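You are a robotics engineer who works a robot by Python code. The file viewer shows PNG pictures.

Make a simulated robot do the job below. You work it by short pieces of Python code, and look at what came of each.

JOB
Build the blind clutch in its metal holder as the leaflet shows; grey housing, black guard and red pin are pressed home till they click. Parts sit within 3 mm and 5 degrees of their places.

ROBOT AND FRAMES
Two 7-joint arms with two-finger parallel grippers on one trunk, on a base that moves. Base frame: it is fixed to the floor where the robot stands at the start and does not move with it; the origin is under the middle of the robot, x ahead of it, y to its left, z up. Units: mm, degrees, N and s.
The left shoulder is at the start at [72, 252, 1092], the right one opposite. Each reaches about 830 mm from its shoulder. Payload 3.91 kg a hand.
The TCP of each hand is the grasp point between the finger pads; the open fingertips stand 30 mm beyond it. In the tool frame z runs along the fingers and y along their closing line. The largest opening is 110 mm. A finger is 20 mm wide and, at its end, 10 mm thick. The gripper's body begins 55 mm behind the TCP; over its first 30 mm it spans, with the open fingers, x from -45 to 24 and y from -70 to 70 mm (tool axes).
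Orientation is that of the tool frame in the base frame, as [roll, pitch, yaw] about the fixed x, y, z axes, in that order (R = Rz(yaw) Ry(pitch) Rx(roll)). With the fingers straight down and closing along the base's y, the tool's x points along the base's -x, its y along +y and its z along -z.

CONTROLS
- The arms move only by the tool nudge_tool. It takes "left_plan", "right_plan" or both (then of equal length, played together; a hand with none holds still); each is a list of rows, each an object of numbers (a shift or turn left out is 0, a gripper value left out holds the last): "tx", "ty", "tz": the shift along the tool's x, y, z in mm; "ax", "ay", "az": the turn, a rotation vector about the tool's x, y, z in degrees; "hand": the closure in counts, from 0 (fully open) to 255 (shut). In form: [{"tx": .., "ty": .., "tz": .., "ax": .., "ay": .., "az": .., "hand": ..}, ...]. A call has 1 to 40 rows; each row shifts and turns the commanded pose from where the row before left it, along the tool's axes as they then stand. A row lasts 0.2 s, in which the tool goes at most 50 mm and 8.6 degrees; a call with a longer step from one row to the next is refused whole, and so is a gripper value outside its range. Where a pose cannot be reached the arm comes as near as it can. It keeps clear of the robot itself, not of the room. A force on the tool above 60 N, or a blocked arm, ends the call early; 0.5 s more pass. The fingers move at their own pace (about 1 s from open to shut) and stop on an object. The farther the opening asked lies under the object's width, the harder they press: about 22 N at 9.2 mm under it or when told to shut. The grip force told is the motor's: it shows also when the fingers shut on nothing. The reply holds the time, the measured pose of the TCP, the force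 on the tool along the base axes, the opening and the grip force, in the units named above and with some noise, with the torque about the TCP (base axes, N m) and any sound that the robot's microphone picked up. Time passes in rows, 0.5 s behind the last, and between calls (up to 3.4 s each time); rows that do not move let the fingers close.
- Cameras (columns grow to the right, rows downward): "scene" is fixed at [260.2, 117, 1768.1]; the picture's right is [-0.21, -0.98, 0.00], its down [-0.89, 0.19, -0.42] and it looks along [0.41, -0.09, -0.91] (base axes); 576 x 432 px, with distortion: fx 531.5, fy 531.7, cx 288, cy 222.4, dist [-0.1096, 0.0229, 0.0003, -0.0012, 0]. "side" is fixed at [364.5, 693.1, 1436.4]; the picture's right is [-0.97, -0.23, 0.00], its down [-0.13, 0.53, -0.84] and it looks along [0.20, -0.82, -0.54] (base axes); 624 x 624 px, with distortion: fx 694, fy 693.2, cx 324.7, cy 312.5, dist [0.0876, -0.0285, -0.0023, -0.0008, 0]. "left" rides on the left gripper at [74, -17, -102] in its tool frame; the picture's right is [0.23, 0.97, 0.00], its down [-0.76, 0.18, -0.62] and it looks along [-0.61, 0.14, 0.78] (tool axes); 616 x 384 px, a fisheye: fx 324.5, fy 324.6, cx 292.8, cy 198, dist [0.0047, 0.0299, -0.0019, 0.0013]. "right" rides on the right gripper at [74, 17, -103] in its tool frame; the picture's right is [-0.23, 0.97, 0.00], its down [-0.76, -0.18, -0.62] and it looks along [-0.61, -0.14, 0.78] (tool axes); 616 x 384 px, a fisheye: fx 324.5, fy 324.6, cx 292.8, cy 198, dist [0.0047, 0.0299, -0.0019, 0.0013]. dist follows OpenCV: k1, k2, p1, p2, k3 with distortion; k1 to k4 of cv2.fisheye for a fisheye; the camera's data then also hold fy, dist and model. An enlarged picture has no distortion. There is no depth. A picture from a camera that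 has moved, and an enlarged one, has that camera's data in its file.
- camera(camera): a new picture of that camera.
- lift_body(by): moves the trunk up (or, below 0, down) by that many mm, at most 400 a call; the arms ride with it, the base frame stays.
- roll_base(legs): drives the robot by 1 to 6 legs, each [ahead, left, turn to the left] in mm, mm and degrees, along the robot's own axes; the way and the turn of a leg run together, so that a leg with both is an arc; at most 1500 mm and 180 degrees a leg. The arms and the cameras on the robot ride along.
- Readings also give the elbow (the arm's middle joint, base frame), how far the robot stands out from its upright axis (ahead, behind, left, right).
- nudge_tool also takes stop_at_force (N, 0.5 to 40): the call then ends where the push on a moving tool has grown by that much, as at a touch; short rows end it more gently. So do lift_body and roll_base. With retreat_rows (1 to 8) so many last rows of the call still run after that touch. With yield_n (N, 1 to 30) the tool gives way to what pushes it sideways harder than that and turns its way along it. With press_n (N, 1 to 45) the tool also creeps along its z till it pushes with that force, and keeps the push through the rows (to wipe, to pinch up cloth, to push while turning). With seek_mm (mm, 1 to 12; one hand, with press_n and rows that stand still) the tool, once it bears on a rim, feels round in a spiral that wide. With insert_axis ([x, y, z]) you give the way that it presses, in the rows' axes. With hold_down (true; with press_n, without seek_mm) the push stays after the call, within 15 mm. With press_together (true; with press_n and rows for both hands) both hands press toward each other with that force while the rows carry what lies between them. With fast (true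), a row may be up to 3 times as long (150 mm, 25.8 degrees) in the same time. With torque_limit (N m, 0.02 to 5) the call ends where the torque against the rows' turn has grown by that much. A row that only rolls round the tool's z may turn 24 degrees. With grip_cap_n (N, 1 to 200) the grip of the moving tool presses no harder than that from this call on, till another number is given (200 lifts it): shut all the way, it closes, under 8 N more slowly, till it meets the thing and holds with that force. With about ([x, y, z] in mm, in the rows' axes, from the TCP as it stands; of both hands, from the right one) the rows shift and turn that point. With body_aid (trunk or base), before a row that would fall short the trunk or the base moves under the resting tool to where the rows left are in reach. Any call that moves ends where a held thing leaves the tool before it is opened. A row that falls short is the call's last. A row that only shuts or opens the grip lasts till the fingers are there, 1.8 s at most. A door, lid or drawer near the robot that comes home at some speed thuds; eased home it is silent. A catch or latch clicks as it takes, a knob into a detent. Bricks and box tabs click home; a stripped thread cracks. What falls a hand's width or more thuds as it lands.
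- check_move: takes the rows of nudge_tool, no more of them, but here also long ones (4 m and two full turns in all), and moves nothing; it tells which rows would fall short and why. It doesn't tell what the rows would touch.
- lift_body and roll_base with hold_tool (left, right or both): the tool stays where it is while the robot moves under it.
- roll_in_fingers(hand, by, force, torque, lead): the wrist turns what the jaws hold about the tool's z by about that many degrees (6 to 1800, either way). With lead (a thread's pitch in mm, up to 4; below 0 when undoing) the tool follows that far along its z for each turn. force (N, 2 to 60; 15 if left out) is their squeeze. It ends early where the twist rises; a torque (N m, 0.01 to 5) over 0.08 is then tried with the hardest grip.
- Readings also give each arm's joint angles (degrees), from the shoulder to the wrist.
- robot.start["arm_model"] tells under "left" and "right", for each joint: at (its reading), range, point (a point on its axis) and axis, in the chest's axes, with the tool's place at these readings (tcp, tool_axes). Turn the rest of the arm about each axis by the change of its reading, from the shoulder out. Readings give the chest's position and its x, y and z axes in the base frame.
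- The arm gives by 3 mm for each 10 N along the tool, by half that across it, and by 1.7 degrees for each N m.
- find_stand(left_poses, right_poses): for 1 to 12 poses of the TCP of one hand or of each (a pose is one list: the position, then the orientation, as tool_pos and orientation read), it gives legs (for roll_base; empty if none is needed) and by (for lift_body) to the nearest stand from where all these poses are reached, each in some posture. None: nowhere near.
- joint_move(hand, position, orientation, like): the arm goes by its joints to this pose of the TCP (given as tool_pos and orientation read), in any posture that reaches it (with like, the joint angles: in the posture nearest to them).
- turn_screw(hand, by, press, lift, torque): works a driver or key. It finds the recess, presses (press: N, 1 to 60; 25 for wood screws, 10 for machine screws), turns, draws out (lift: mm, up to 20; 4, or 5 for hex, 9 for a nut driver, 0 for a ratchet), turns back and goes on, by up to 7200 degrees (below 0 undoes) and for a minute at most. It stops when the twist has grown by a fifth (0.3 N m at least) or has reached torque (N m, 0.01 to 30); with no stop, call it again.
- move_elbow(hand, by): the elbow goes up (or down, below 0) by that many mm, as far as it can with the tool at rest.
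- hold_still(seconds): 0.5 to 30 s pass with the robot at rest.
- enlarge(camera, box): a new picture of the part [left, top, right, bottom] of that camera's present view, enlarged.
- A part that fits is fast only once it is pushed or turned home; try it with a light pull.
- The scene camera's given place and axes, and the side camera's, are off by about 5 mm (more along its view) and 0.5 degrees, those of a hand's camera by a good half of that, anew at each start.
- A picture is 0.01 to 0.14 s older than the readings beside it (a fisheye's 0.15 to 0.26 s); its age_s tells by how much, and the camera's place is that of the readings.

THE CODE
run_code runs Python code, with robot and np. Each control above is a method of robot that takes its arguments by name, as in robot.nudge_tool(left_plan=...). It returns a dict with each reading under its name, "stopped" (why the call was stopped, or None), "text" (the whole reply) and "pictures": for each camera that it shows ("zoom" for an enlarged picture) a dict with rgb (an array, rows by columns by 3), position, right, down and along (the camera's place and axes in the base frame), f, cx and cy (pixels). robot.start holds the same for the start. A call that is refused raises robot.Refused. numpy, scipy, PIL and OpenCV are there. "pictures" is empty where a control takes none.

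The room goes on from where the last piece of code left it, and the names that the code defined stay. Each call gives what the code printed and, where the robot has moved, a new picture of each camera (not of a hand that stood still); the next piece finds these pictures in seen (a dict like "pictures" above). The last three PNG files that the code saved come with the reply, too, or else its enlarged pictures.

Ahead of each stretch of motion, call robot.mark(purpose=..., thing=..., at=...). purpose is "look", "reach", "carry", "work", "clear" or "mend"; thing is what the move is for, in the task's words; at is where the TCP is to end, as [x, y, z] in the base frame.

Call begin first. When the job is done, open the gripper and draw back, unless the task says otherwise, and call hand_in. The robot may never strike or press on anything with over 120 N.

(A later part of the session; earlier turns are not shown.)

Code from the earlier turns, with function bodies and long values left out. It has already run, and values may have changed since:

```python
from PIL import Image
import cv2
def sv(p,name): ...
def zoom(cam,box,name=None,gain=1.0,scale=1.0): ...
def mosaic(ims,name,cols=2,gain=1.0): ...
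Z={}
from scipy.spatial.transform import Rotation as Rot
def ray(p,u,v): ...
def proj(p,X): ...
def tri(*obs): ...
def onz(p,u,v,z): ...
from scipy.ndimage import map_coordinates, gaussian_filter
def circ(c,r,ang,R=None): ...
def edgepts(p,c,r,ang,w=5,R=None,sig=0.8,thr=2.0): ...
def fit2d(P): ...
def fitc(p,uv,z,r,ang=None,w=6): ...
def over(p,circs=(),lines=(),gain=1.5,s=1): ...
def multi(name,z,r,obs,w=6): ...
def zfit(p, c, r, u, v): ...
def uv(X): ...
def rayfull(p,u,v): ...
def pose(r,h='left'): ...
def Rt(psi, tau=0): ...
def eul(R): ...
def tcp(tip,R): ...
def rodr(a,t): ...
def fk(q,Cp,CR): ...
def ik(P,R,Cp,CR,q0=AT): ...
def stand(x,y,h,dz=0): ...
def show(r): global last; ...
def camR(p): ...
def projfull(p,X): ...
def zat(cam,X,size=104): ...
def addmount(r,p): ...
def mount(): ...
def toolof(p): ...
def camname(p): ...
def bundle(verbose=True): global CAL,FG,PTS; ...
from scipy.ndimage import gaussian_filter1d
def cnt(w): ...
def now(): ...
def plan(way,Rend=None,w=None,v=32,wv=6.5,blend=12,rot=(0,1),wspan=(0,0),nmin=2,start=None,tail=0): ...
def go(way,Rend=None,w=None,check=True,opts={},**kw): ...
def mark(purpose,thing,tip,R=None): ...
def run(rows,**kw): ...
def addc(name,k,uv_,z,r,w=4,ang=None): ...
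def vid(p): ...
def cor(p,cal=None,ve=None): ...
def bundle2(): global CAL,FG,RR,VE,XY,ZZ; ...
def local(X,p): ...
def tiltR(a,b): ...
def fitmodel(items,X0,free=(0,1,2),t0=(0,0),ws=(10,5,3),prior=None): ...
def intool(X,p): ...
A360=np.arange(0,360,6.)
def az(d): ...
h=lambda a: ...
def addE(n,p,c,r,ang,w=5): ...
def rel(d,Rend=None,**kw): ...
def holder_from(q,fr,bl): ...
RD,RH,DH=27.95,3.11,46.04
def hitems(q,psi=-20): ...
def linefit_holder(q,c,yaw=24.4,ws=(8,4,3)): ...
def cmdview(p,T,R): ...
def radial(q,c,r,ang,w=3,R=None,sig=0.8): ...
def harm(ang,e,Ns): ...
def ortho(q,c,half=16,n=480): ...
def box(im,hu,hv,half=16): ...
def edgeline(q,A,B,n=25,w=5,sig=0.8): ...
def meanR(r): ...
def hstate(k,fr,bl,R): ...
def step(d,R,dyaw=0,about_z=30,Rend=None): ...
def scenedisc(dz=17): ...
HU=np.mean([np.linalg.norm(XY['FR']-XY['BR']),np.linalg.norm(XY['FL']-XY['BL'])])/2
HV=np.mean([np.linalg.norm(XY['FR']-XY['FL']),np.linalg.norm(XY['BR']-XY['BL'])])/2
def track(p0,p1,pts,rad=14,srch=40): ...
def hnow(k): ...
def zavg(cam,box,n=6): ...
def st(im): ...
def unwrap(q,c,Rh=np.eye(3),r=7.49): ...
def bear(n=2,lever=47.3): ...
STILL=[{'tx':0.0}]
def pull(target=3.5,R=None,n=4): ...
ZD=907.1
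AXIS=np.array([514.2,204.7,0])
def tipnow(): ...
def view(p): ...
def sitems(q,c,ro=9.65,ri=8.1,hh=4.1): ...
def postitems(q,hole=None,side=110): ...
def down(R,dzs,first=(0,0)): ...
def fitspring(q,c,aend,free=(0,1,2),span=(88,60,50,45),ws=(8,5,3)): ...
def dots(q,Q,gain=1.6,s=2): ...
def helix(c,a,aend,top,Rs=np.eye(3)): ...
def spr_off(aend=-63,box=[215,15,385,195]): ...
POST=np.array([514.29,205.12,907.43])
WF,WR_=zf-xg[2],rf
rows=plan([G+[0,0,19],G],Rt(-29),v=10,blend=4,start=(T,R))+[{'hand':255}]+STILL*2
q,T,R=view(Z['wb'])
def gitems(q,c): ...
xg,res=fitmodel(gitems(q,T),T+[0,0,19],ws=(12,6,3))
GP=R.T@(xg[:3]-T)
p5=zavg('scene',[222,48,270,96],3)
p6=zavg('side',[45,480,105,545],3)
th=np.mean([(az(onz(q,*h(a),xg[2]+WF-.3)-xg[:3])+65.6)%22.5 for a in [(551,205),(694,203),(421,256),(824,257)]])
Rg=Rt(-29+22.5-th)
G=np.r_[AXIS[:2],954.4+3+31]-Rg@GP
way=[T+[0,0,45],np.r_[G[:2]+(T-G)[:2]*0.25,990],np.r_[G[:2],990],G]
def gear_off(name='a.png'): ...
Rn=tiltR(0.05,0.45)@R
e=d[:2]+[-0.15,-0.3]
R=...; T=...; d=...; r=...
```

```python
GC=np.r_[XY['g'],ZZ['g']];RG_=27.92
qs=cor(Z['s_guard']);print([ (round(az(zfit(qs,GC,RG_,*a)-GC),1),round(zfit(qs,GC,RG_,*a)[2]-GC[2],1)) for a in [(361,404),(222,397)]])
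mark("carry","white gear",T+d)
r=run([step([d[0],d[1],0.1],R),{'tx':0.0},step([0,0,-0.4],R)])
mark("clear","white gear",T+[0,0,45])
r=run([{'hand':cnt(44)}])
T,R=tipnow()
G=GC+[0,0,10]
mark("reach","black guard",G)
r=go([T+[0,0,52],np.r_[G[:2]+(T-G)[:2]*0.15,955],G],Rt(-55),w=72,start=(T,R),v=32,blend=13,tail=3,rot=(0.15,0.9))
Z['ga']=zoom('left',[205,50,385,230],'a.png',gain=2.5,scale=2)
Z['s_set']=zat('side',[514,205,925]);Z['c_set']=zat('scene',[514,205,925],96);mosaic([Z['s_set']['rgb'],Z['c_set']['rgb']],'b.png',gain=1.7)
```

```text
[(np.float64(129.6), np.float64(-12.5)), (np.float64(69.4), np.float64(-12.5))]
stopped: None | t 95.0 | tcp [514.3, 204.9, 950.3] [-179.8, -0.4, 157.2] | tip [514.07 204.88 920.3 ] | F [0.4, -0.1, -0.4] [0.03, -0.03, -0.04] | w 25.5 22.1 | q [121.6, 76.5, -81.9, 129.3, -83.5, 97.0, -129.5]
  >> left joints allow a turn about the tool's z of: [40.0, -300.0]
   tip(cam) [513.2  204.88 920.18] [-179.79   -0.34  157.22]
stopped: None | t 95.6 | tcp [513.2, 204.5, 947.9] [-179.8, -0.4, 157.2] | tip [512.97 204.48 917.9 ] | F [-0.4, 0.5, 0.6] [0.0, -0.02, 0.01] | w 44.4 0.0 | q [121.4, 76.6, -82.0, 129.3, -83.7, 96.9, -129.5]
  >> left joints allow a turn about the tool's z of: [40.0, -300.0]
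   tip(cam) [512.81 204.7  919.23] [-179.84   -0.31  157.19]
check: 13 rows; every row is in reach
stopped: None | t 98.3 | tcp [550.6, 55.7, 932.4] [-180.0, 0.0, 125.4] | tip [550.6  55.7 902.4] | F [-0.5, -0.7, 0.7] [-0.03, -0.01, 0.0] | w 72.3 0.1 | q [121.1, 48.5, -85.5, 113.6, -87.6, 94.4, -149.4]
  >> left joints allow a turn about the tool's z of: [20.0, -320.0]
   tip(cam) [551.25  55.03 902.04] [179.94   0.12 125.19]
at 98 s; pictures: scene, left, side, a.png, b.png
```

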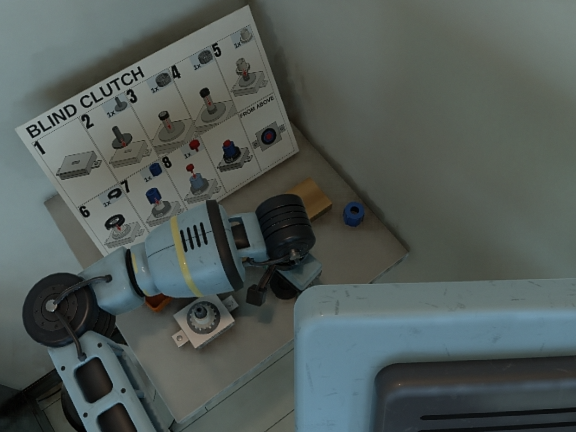

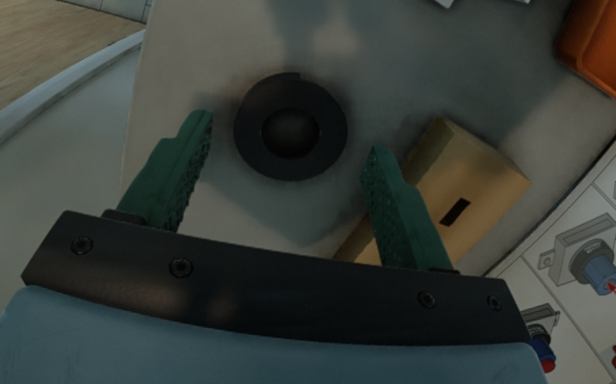

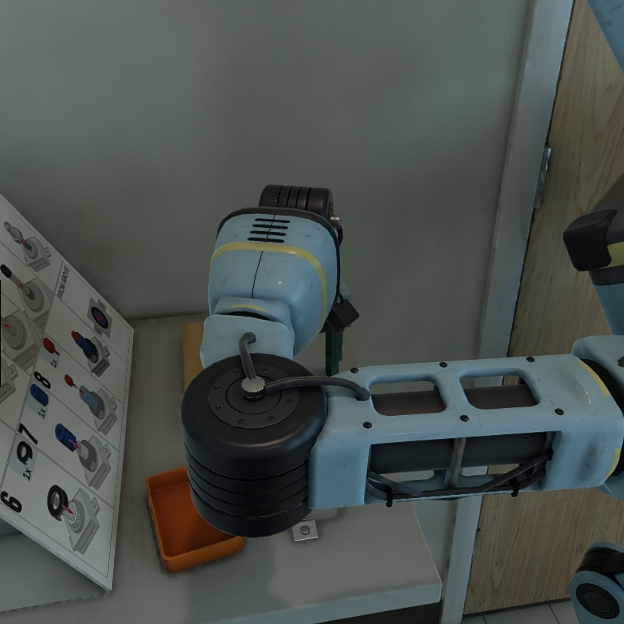

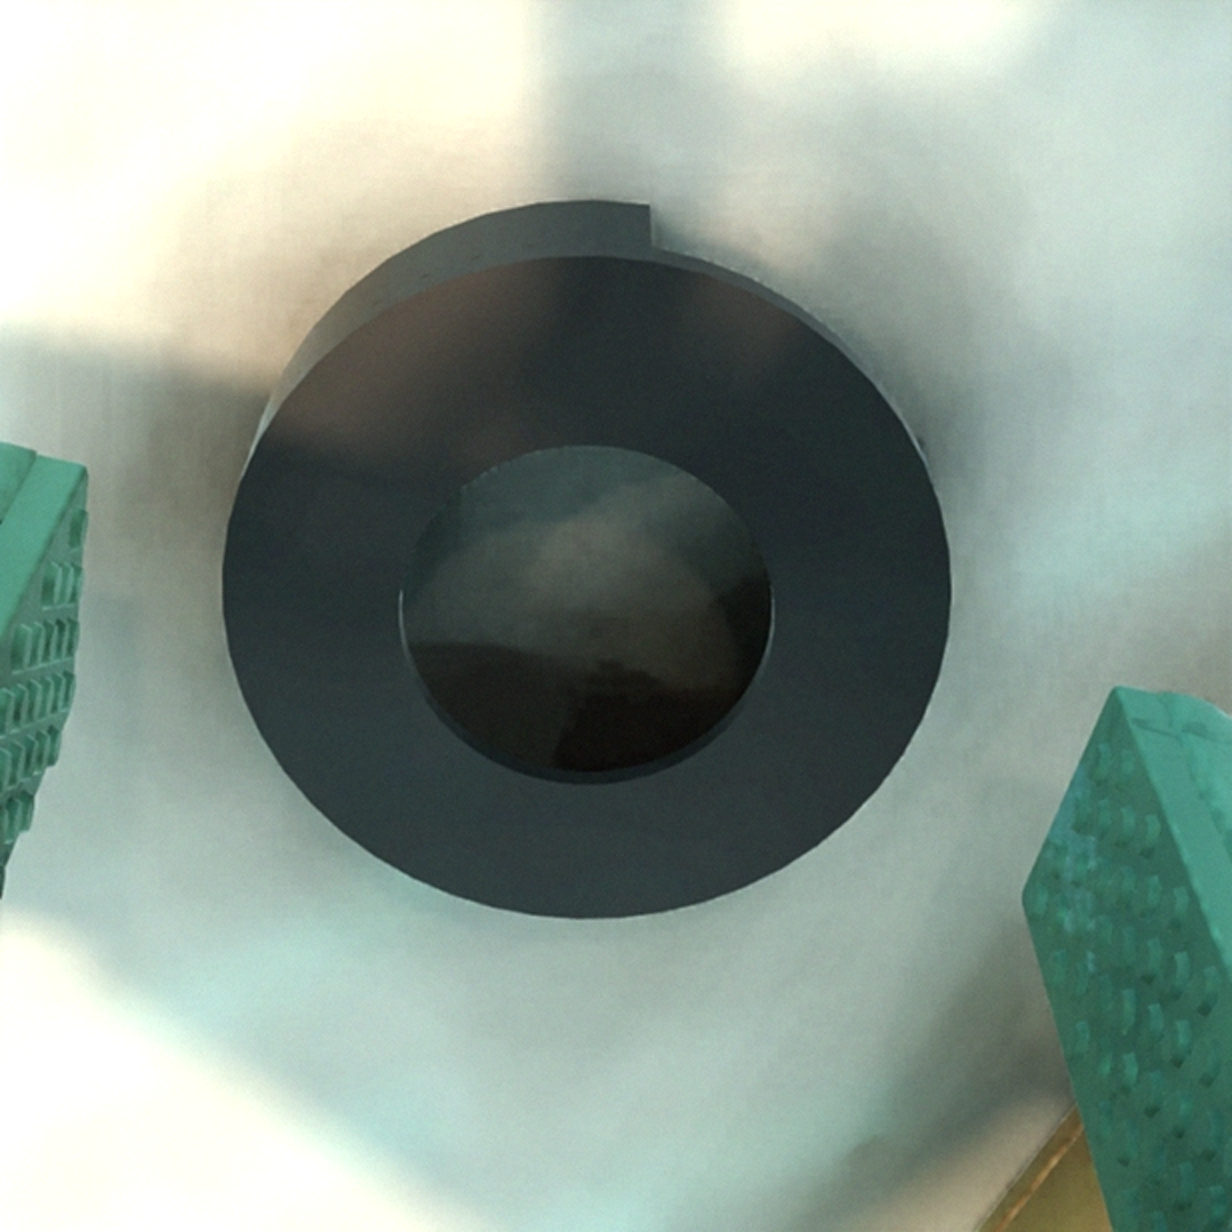

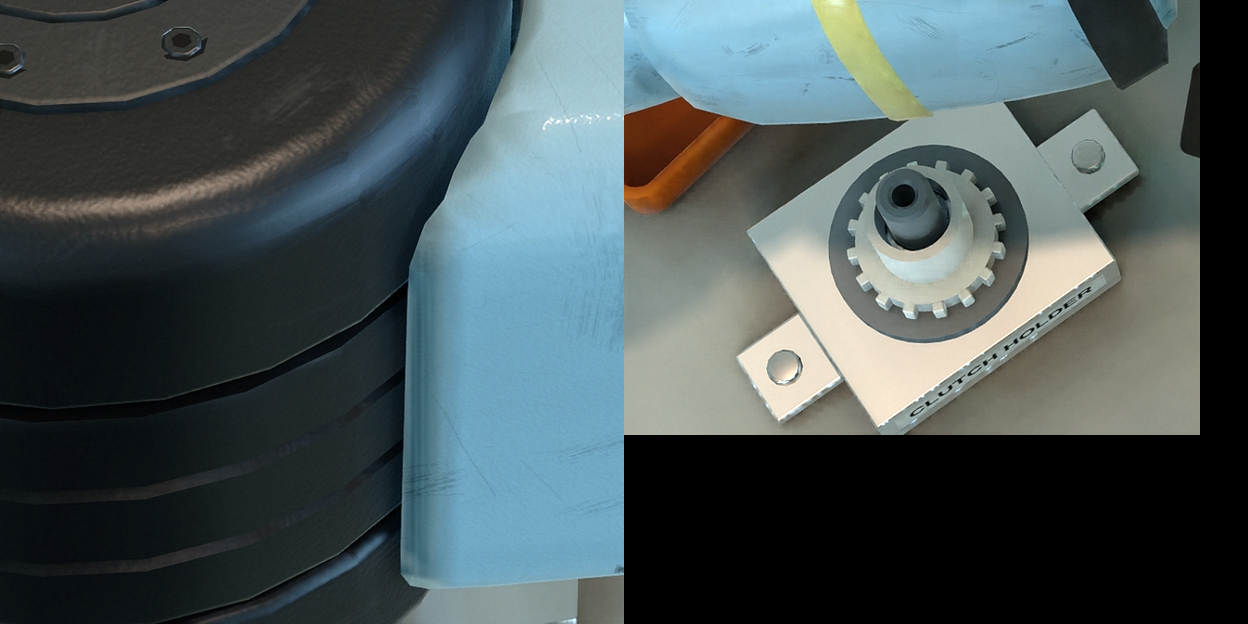

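```python
W3=np.array([[-HU,HV,0],[-HU,-HV,0],[HU,-HV,0],[-HU,HV,-22],[-HU,-HV,-22],[HU,-HV,-22],[0,0,62.5]]);W2=np.array([(681,434),(1066,366),(1156,219),(736,494),(1104,417),(1190,269),(815,137)],float)
A=[]
for X,(a,b) in zip(W3,W2/100):
    X=np.r_[X/30,1];A+=[np.r_[X,0*X,-a*X],np.r_[0*X,X,-b*X]]
Pm=np.linalg.svd(np.array(A))[2][-1].reshape(3,4)
def lp(X):
    y=np.c_[np.atleast_2d(X)/30,np.ones(len(np.atleast_2d(X)))]@Pm.T;return y[:,:2]/y[:,2:]*100
im=cv2.resize(np.clip(np.rot90(Z['leaf_fin']['rgb'],2)*2.2,0,255).astype(np.uint8),None,fx=2,fy=2,interpolation=cv2.INTER_CUBIC)
for a in lp(circ([0,0,5],28,np.arange(0,360,5.))): cv2.circle(im,tuple(((a-[616,0])*2).astype(int)),1,(255,255,0),-1)
for an in (150,210):
    a=lp(np.r_[circ([0,0,5],28,np.array([an])),circ([0,0,15],28,np.array([an]))]);cv2.polylines(im,[((a-[616,0])*2).astype(np.int32)],False,(255,0,255),1)
Image.fromarray(im).save('b.png')
qc=cor(Z['c_set']);x,res=fitmodel([(qc,0,13.49,np.arange(100,300,4.)),(qc,0,10.48,np.arange(100,300,4.)),(qc,WF,WR_,np.arange(0,360,22.5)-65.6+11.25)],POST+[0,0,31],free=(0,1),ws=(4,2));print('gear off',x[:3]-POST,res)
q,T,R=view(Z['ga'])
def kitems(q,c,edge,held=False):
    a0=az(np.array(c)-q['position']);s=45 if held else 100
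    return [(q,0,RG_,a0+np.arange(-s,s+1,3.)),(q,-12.6,RG_,edge+np.arange(3,50,2.5)),(q,-3,RG_,edge-np.arange(4,48,3.))]
xk,res=fitmodel(kitems(q,GC,129.6),onz(q,*h((587,625)),GC[2]),ws=(14,6,3));print(xk,res,T)
for a in [(650,205),(652,246)]:
    e=zfit(q,xk[:3],RG_,*h(a))-xk[:3];print(az(e),e[2])
Image.fromarray(over(q,[(xk[:3],RG_),(xk[:3],14.33),(xk[:3]-[0,0,12.6],RG_)],s=2,gain=2.5)).save('a.png')
```

```text
gear off [-0.76 -0.2  31.  ] [(47, -0.02, 0.05), (45, 0.04, 0.04), (15, -0.03, 0.04)]
[550.35  55.39 891.85   0.     0.  ] [(67, 0.0, 0.03), (19, -0.01, 0.03), (12, 0.03, 0.03)] [550.92  55.36 902.22]
128.6639756729611 -12.617192794630114
128.69425039410302 -3.3492670868902223
at 98 s; pictures: b.png, a.png
```

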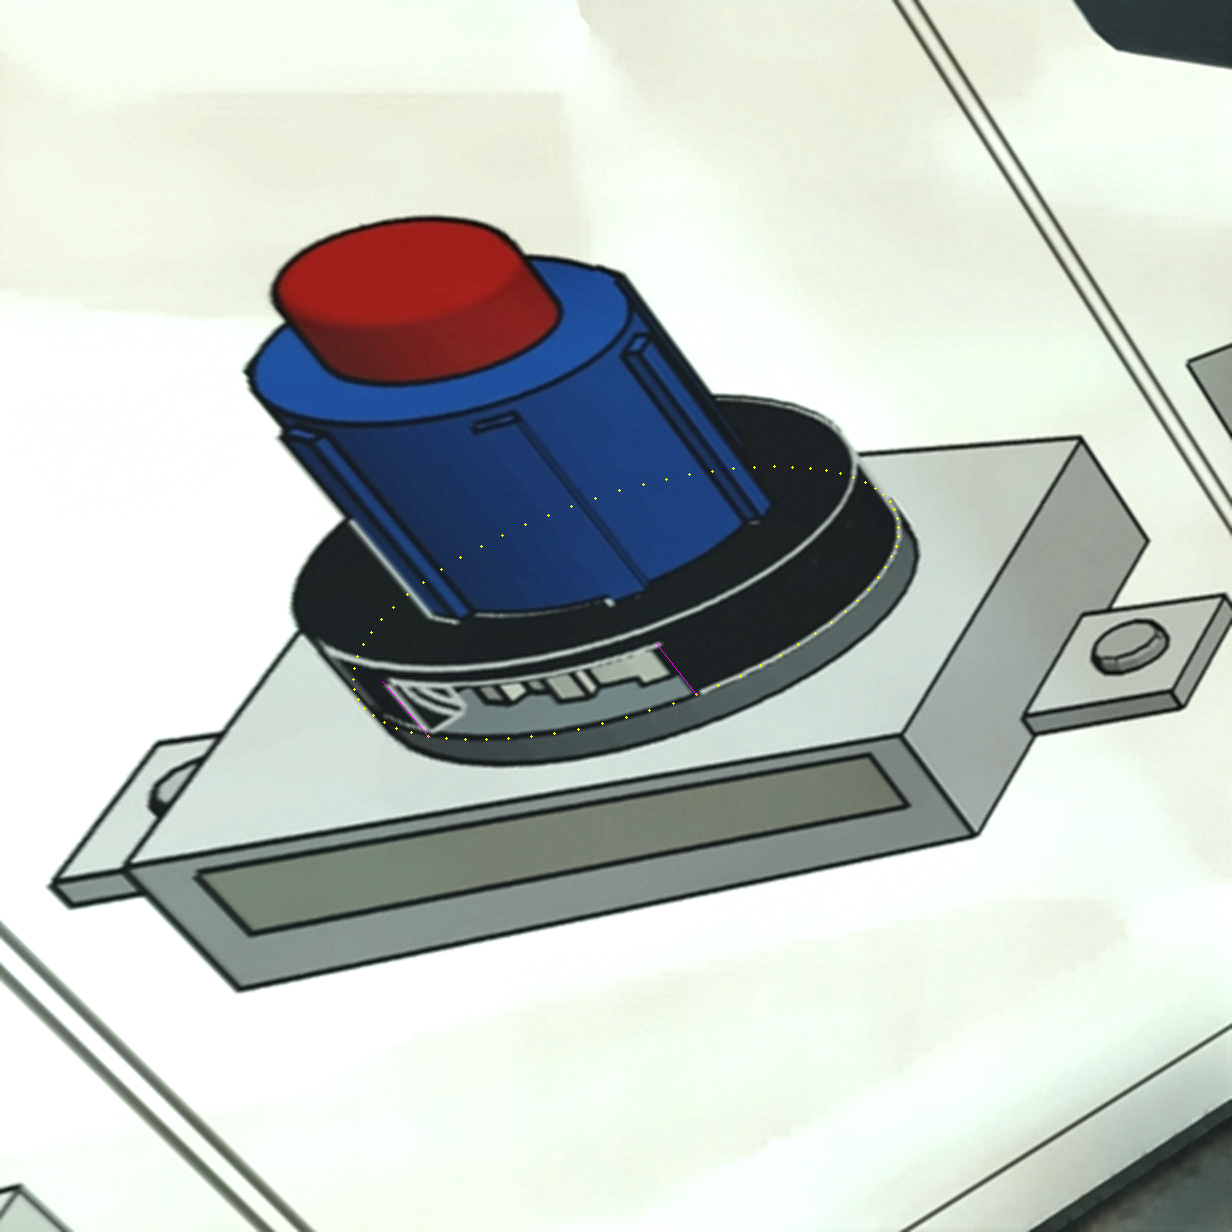

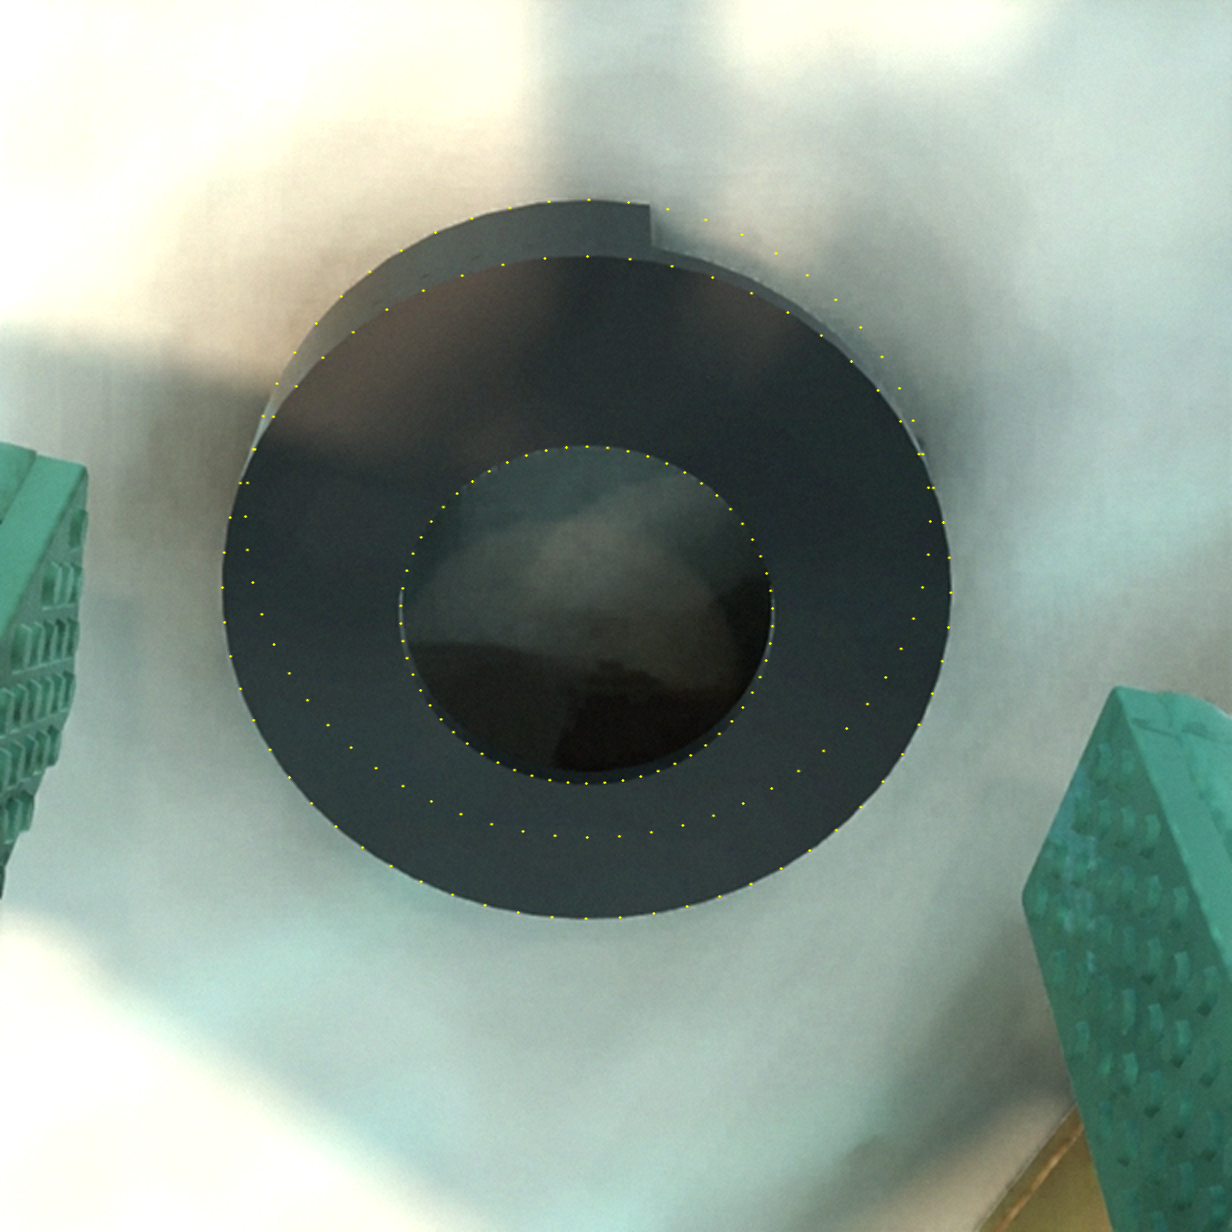

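```python
G=xk[:3]+[0,0,-9.9]
mark("reach","black guard",G)
rows=plan([G+[0,0,10],G],v=8,blend=4,start=(T,R))+[{'hand':255}]+STILL*2
r=run(rows)
def winedge(q,c,guess,Rk=np.eye(3),z=-9.5):
    a=guess+np.arange(-16,16,.1);pts=proj(q,circ(np.array(c)+z*Rk[:,2],RG_,a,Rk));g=gaussian_filter1d(map_coordinates(q['rgb'].astype(float).mean(2),[pts[:,1],pts[:,0]],order=1),3,order=1);return a[abs(g).argmax()]
Z['gb']=zoom('left',[200,60,385,235]);q,T,R=view(Z['gb'])
e=winedge(q,T+[0,0,9.9],129);xk,res=fitmodel(kitems(q,T,e,True),T+[0,0,9.9],ws=(14,6,3));e=winedge(q,xk[:3],e);KP=R.T@(xk[:3]-T);print(xk,res,KP,e)
Image.fromarray(over(q,[(xk[:3],RG_),(xk[:3],14.33),(xk[:3]-[0,0,12.6],RG_)],s=2,gain=2.5)).save('a.png')
```

```text
stopped: None | t 100.3 | tcp [551.2, 56.3, 911.4] [-180.0, 0.0, 125.4] | tip [551.2  56.3 881.4] | F [0.1, 0.0, 0.6] [0.01, 0.03, -0.01] | w 55.3 21.8 | q [118.9, 48.8, -86.5, 113.8, -90.0, 92.6, -149.6]
  >> left joints allow a turn about the tool's z of: [20.0, -320.0]
   tip(cam) [551.6   57.84 882.54] [179.95   0.04 125.16]
[551.47  56.77 892.12   0.     0.  ] [(31, -0.0, 0.02), (19, -0.0, 0.04), (12, 0.02, 0.03)] [ -0.29  -0.11 -10.15] 128.79999999999987
at 100 s; pictures: scene, left, side, a.png
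```

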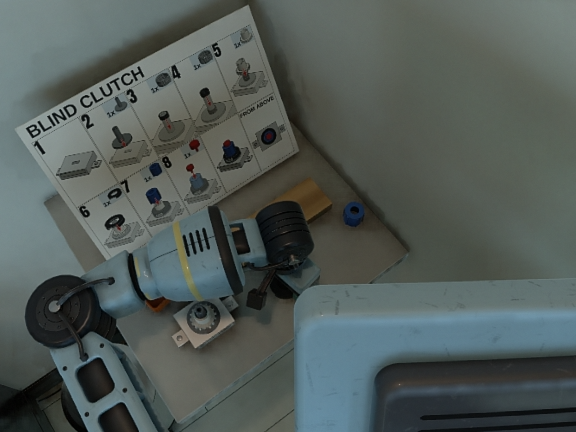

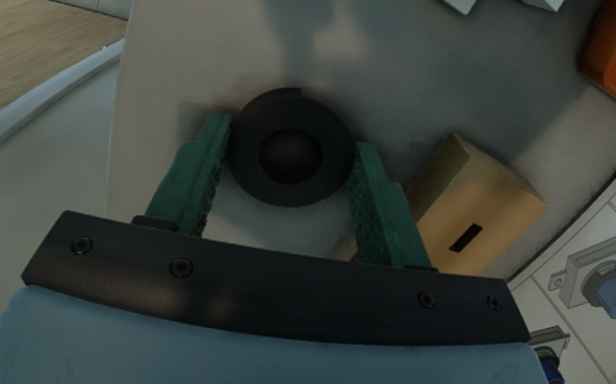

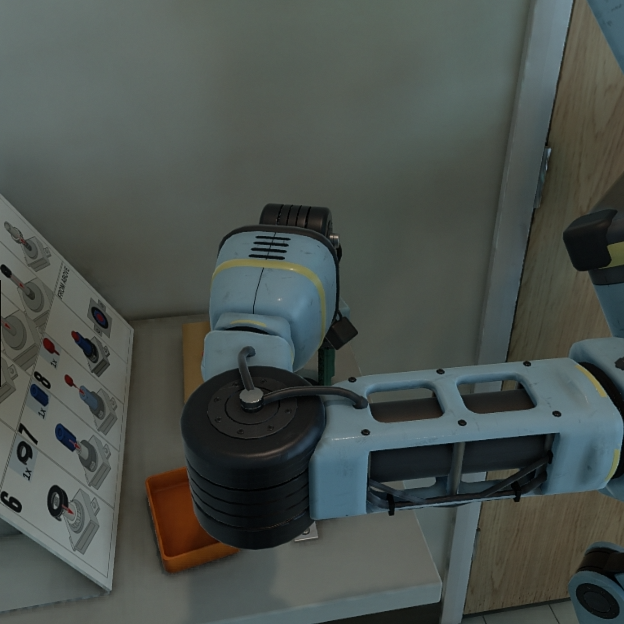

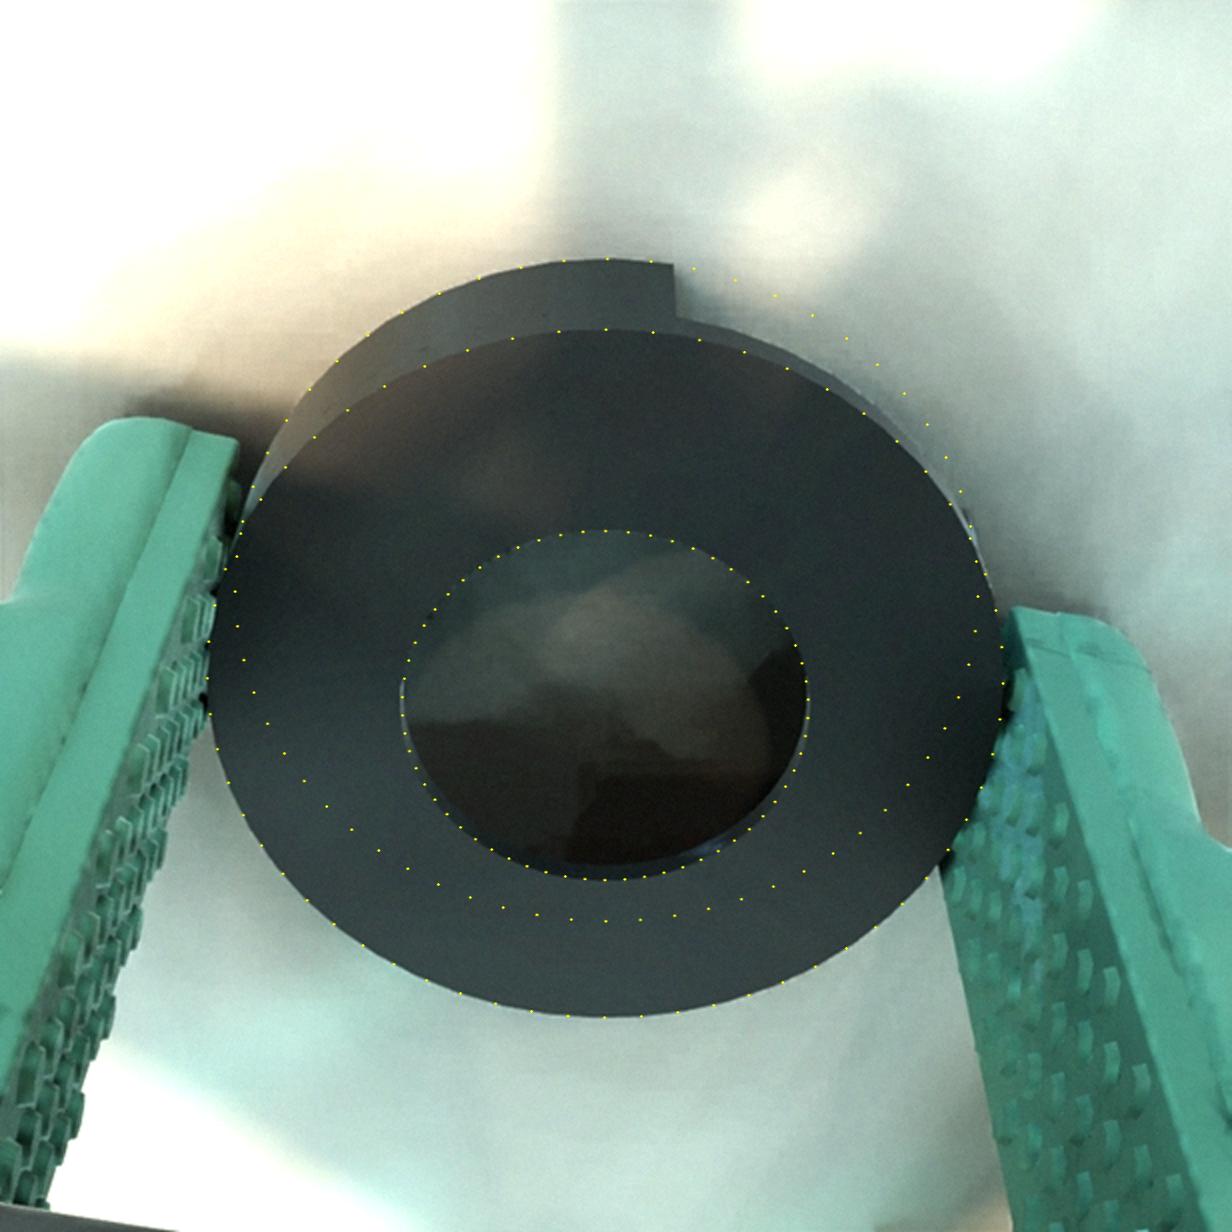

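```python
Rk=Rot.from_euler('z',105.4,degrees=True).as_matrix()@R
G=np.r_[AXIS[:2],947]-Rk@KP
way=[T+[0,0,50],np.r_[G[:2]+(T-G)[:2]*0.45,978],np.r_[G[:2],978],G]
mark("carry","black guard",G)
r=go(way,Rk,start=(T,R),v=30,wv=8,blend=11,tail=4,rot=(.04,.9))
Z['gc']=zoom('left',[160,20,420,240],'a.png',gain=2,scale=2)
Z['c_g']=zat('scene',[514,205,925],96);Image.fromarray(over(Z['c_g'],gain=2,s=2)).save('b.png')
```

```text
check: 25 rows; every row is in reach
stopped: None | t 105.4 | tcp [514.5, 203.5, 967.5] [179.8, 0.2, -129.2] | tip [514.49 203.65 937.5 ] | F [-0.3, 0.1, -0.3] [0.0, 0.04, -0.03] | w 55.3 21.8 | q [124.2, 75.9, -82.3, 128.7, -82.0, 98.6, -55.7]
  >> left joints allow a turn about the tool's z of: [110.0, -220.0]
   tip(cam) [514.85 204.67 938.04] [ 179.95    0.12 -129.4 ]
at 105 s; pictures: scene, left, side, a.png, b.png
```

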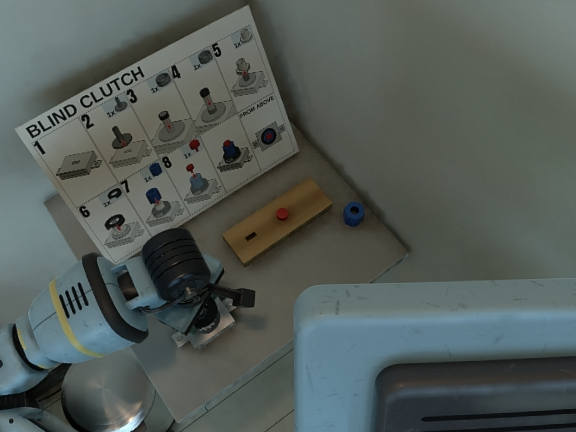

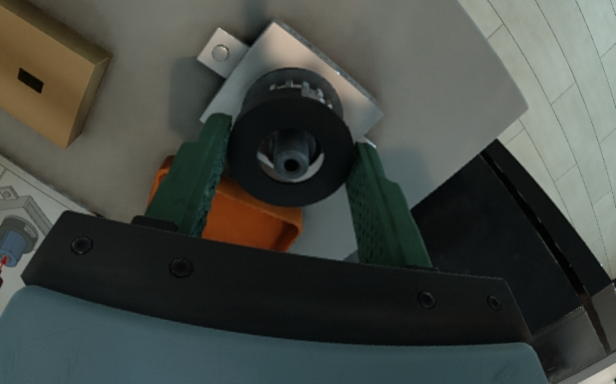

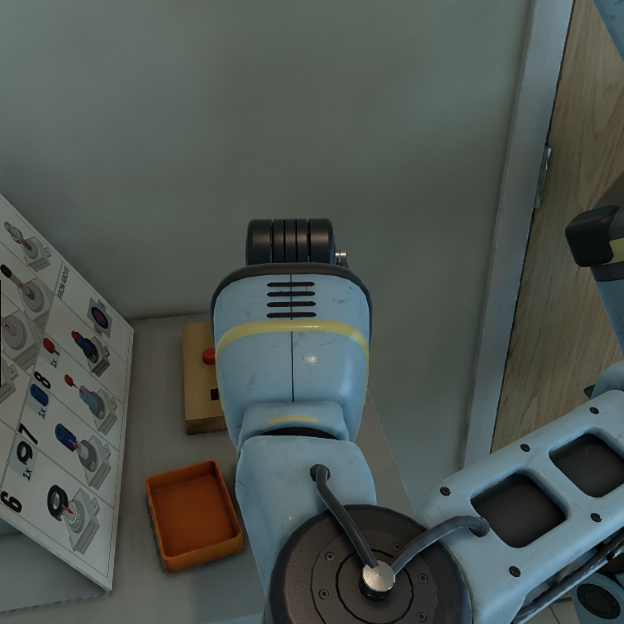

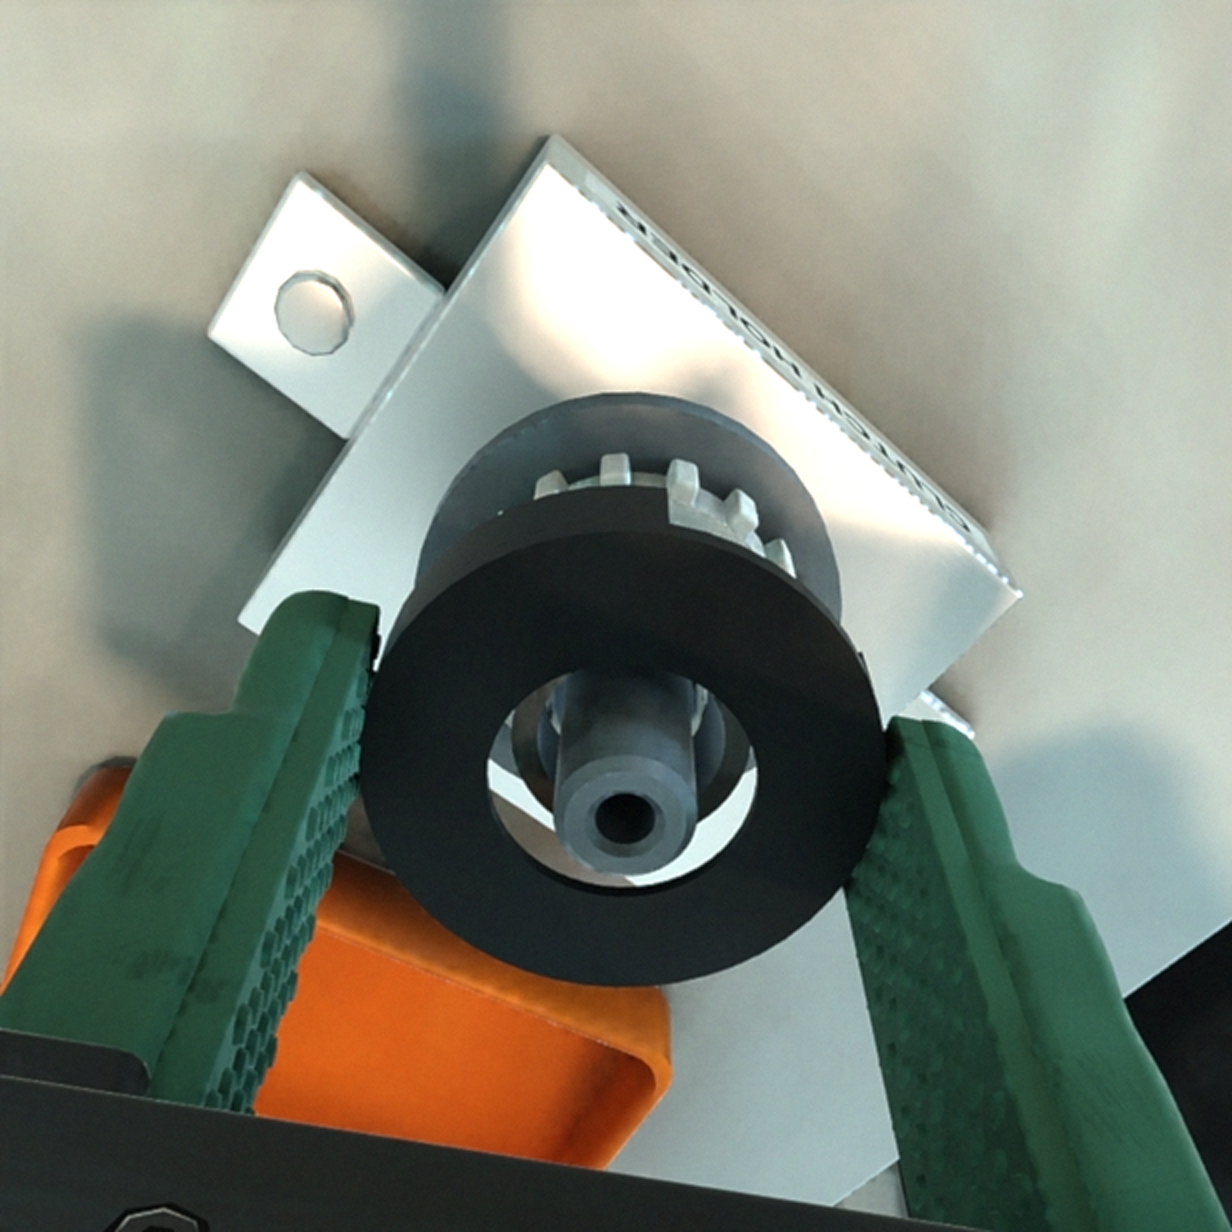

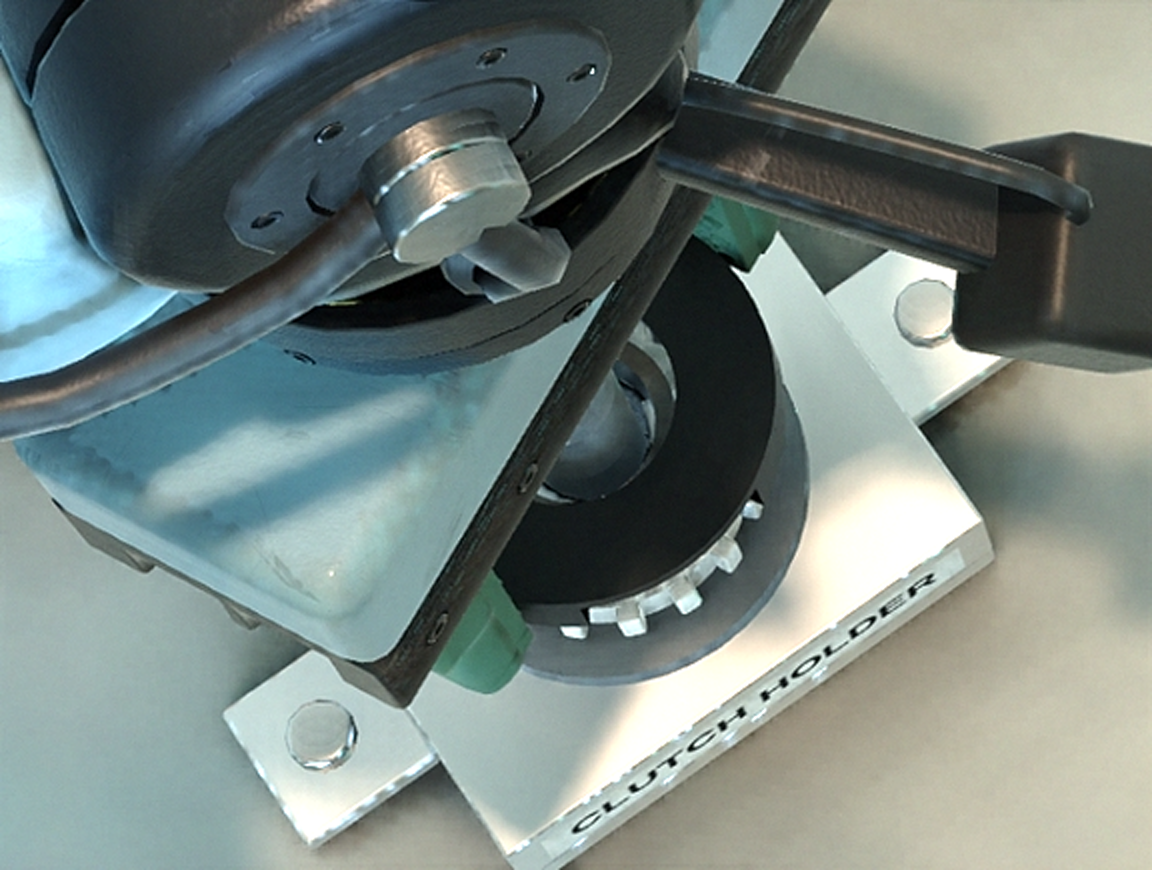

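```python
def guard_off(name='a.png',hub=True,disc=True):
    q,T,R=view(zavg('left',[205,50,380,225],2));a0=az(np.r_[AXIS[:2],ZD]-q['position'])
    it=[(q,DH,RH,A360),(q,47.3,6.3,a0+np.arange(-30,31,4.)),(q,-5,RD,a0+180+np.arange(-55,56,3.))]
    xp,res=fitmodel(it,np.r_[AXIS[:2],ZD],ws=(12,6,3));print('post',xp,res)
    c=T+R@KP;e=winedge(q,c,234.4)
    xk,res=fitmodel(kitems(q,c,e,True)+[(q,0,14.33,a0+180+np.r_[np.arange(-85,-35,4.),np.arange(35,86,4.)])],c,ws=(6,4,3));e=winedge(q,xk[:3],e);print('guard',xk,res,R.T@(xk[:3]-T),'edge',e)
    cs=[(xp[:3]-[0,0,5],RD),(xp[:3]+[0,0,DH],RH),(xk[:3],RG_),(xk[:3],14.33),(xk[:3]-[0,0,12.6],RG_)]
    if hub:
        an=a0+np.r_[np.arange(-95,-45,3.),np.arange(45,96,3.)]
        xh,res=fitmodel([(q,0,13.49,an),(q,0,10.48,an)],xp[:3]+[0,0,31],free=(0,1),ws=(6,4,3));print('hub-post',xh[:3]-xp[:3],res);cs.append((xh[:3],13.49))
    Image.fromarray(over(q,cs,s=2,gain=2.5)).save(name)
    d=xp[:3]+[0,0,12.6]-xk[:3];print('offset',d);return d,T,R
d,T,R=guard_off()
q=view(Z['gc'])[0];print('holder yaw in this view',az(onz(q,*h((1023,594)),902)-onz(q,*h((237,621)),902))-az(XY['FL']-XY['BR'])+24.4)
qc=cor(Z['c_g']);x,res=fitmodel([(qc,0,RG_,np.arange(240,290,2.)),(qc,-3.2,RG_,np.arange(180,230,2.))],POST+[0,0,12.6]-d,free=(0,1),ws=(4,2));print('scene: guard-post',x[:3]-POST,res)
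```

```text
post [514.78 204.75 907.41   0.     0.  ] [(60, 0.03, 0.03), (16, 0.12, 0.2), (37, -0.0, 0.04)]
guard [514.88 204.19 948.17   0.     0.  ] [(31, -0.0, 0.05), (19, -0.06, 0.06), (15, -0.0, 0.03), (26, 0.1, 0.1)] [ -0.19  -0.12 -10.4 ] edge 234.2999999999999
hub-post [-0.8 -0.2 31. ] [(31, -0.03, 0.03), (32, 0.09, 0.1)]
offset [ -0.1    0.56 -28.16]
holder yaw in this view 24.624307844733572
scene: guard-post [ 0.21 -0.55 40.76] [(25, 0.0, 0.06), (25, -0.02, 0.03)]
at 105 s; pictures: a.png
```

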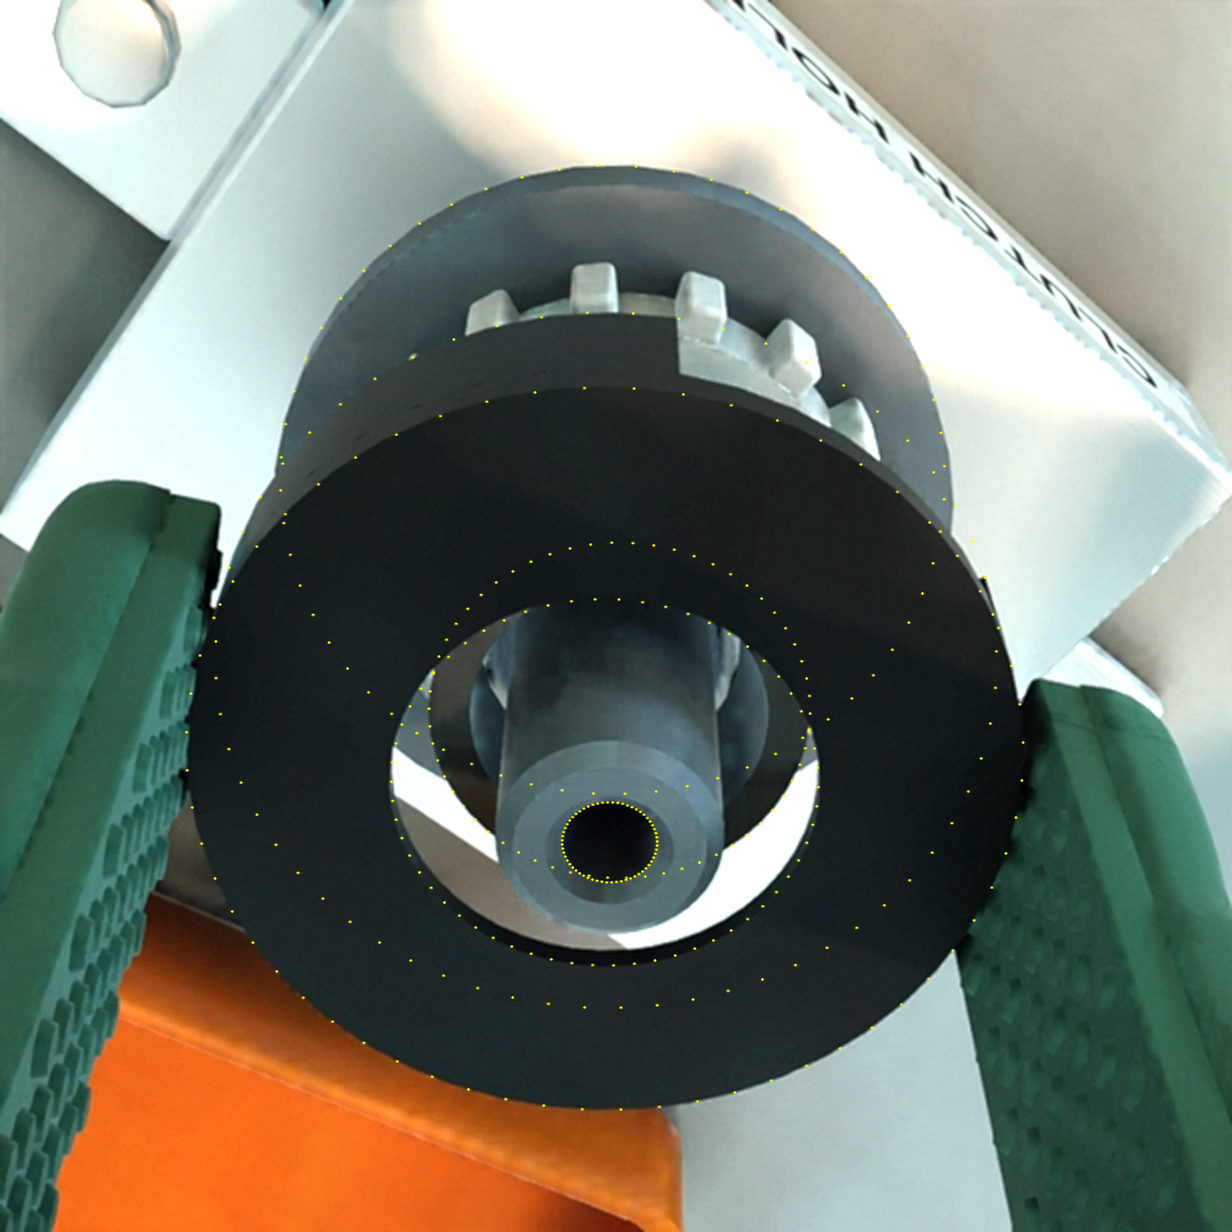

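```python
mark("carry","black guard",[514.3,204.6,911.5])
r=run(down(R,[1.5,2.0],(-0.85,0.5))+STILL*3)
d,T,R=guard_off(hub=False);e=d[:2]+[-0.75,-0.2];print(e)
if np.hypot(*e)<0.9:
    r=run(down(R,[0.4,0.8,1,1.2,1.6,2.5],e*.8)+down(R,[3.5],(0.35,0.15))+down(R,[4],(0.3,0.15))+down(R,[3.5,2.5,-d[2]-21-2.5])+STILL*3,stop_at_force=4)
    d,T,R=guard_off('b.png')
```

```text
stopped: None | t 106.5 | tcp [514.0, 203.8, 962.8] [179.8, 0.2, -129.3] | tip [513.99 203.95 932.8 ] | F [-0.1, -0.2, -0.4] [-0.02, 0.01, 0.01] | w 55.3 21.6 | q [123.7, 76.1, -82.5, 129.0, -82.4, 98.2, -55.7]
  >> left joints allow a turn about the tool's z of: [110.0, -220.0]
   tip(cam) [513.2  204.76 933.88] [ 179.99    0.15 -129.43]
post [514.44 204.68 906.52   0.     0.  ] [(60, 0.03, 0.03), (16, 0.12, 0.12), (37, -0.0, 0.03)]
guard [513.79 204.37 943.75   0.     0.  ] [(31, 0.0, 0.04), (19, -0.04, 0.08), (14, 0.0, 0.02), (26, 0.13, 0.13)] [ -0.17  -0.12 -10.42] edge 234.19999999999987
offset [  0.66   0.31 -24.63]
[-0.09  0.11]
stopped: None | t 109.5 | tcp [513.3, 204.5, 940.8] [-179.9, 0.3, -129.2] | tip [513.44 204.59 910.8 ] | F [1.0, -0.2, 0.8] [0.01, -0.03, 0.02] | w 55.3 22.3 | q [120.9, 76.7, -83.7, 129.9, -85.5, 95.5, -55.9]
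  >> left joints allow a turn about the tool's z of: [110.0, -220.0]
   tip(cam) [514.18 204.37 911.85] [ 179.99    0.13 -129.35]
post [515.06 204.28 906.2    0.     0.  ] [(60, 0.03, 0.03), (16, -0.29, 0.29), (37, -0.0, 0.03)]
guard [513.84 204.04 922.28   0.     0.  ] [(20, -0.01, 0.03), (11, 0.07, 0.19), (13, -0.17, 0.17), (17, -0.01, 0.03)] [  0.28  -0.31 -10.95] edge 230.49999999999991
hub-post [-0.71 -0.09 31.  ] [(34, 0.0, 0.03), (34, 0.02, 0.03)]
offset [ 1.22  0.23 -3.48]
at 110 s; pictures: scene, left, side, a.png, b.png
```

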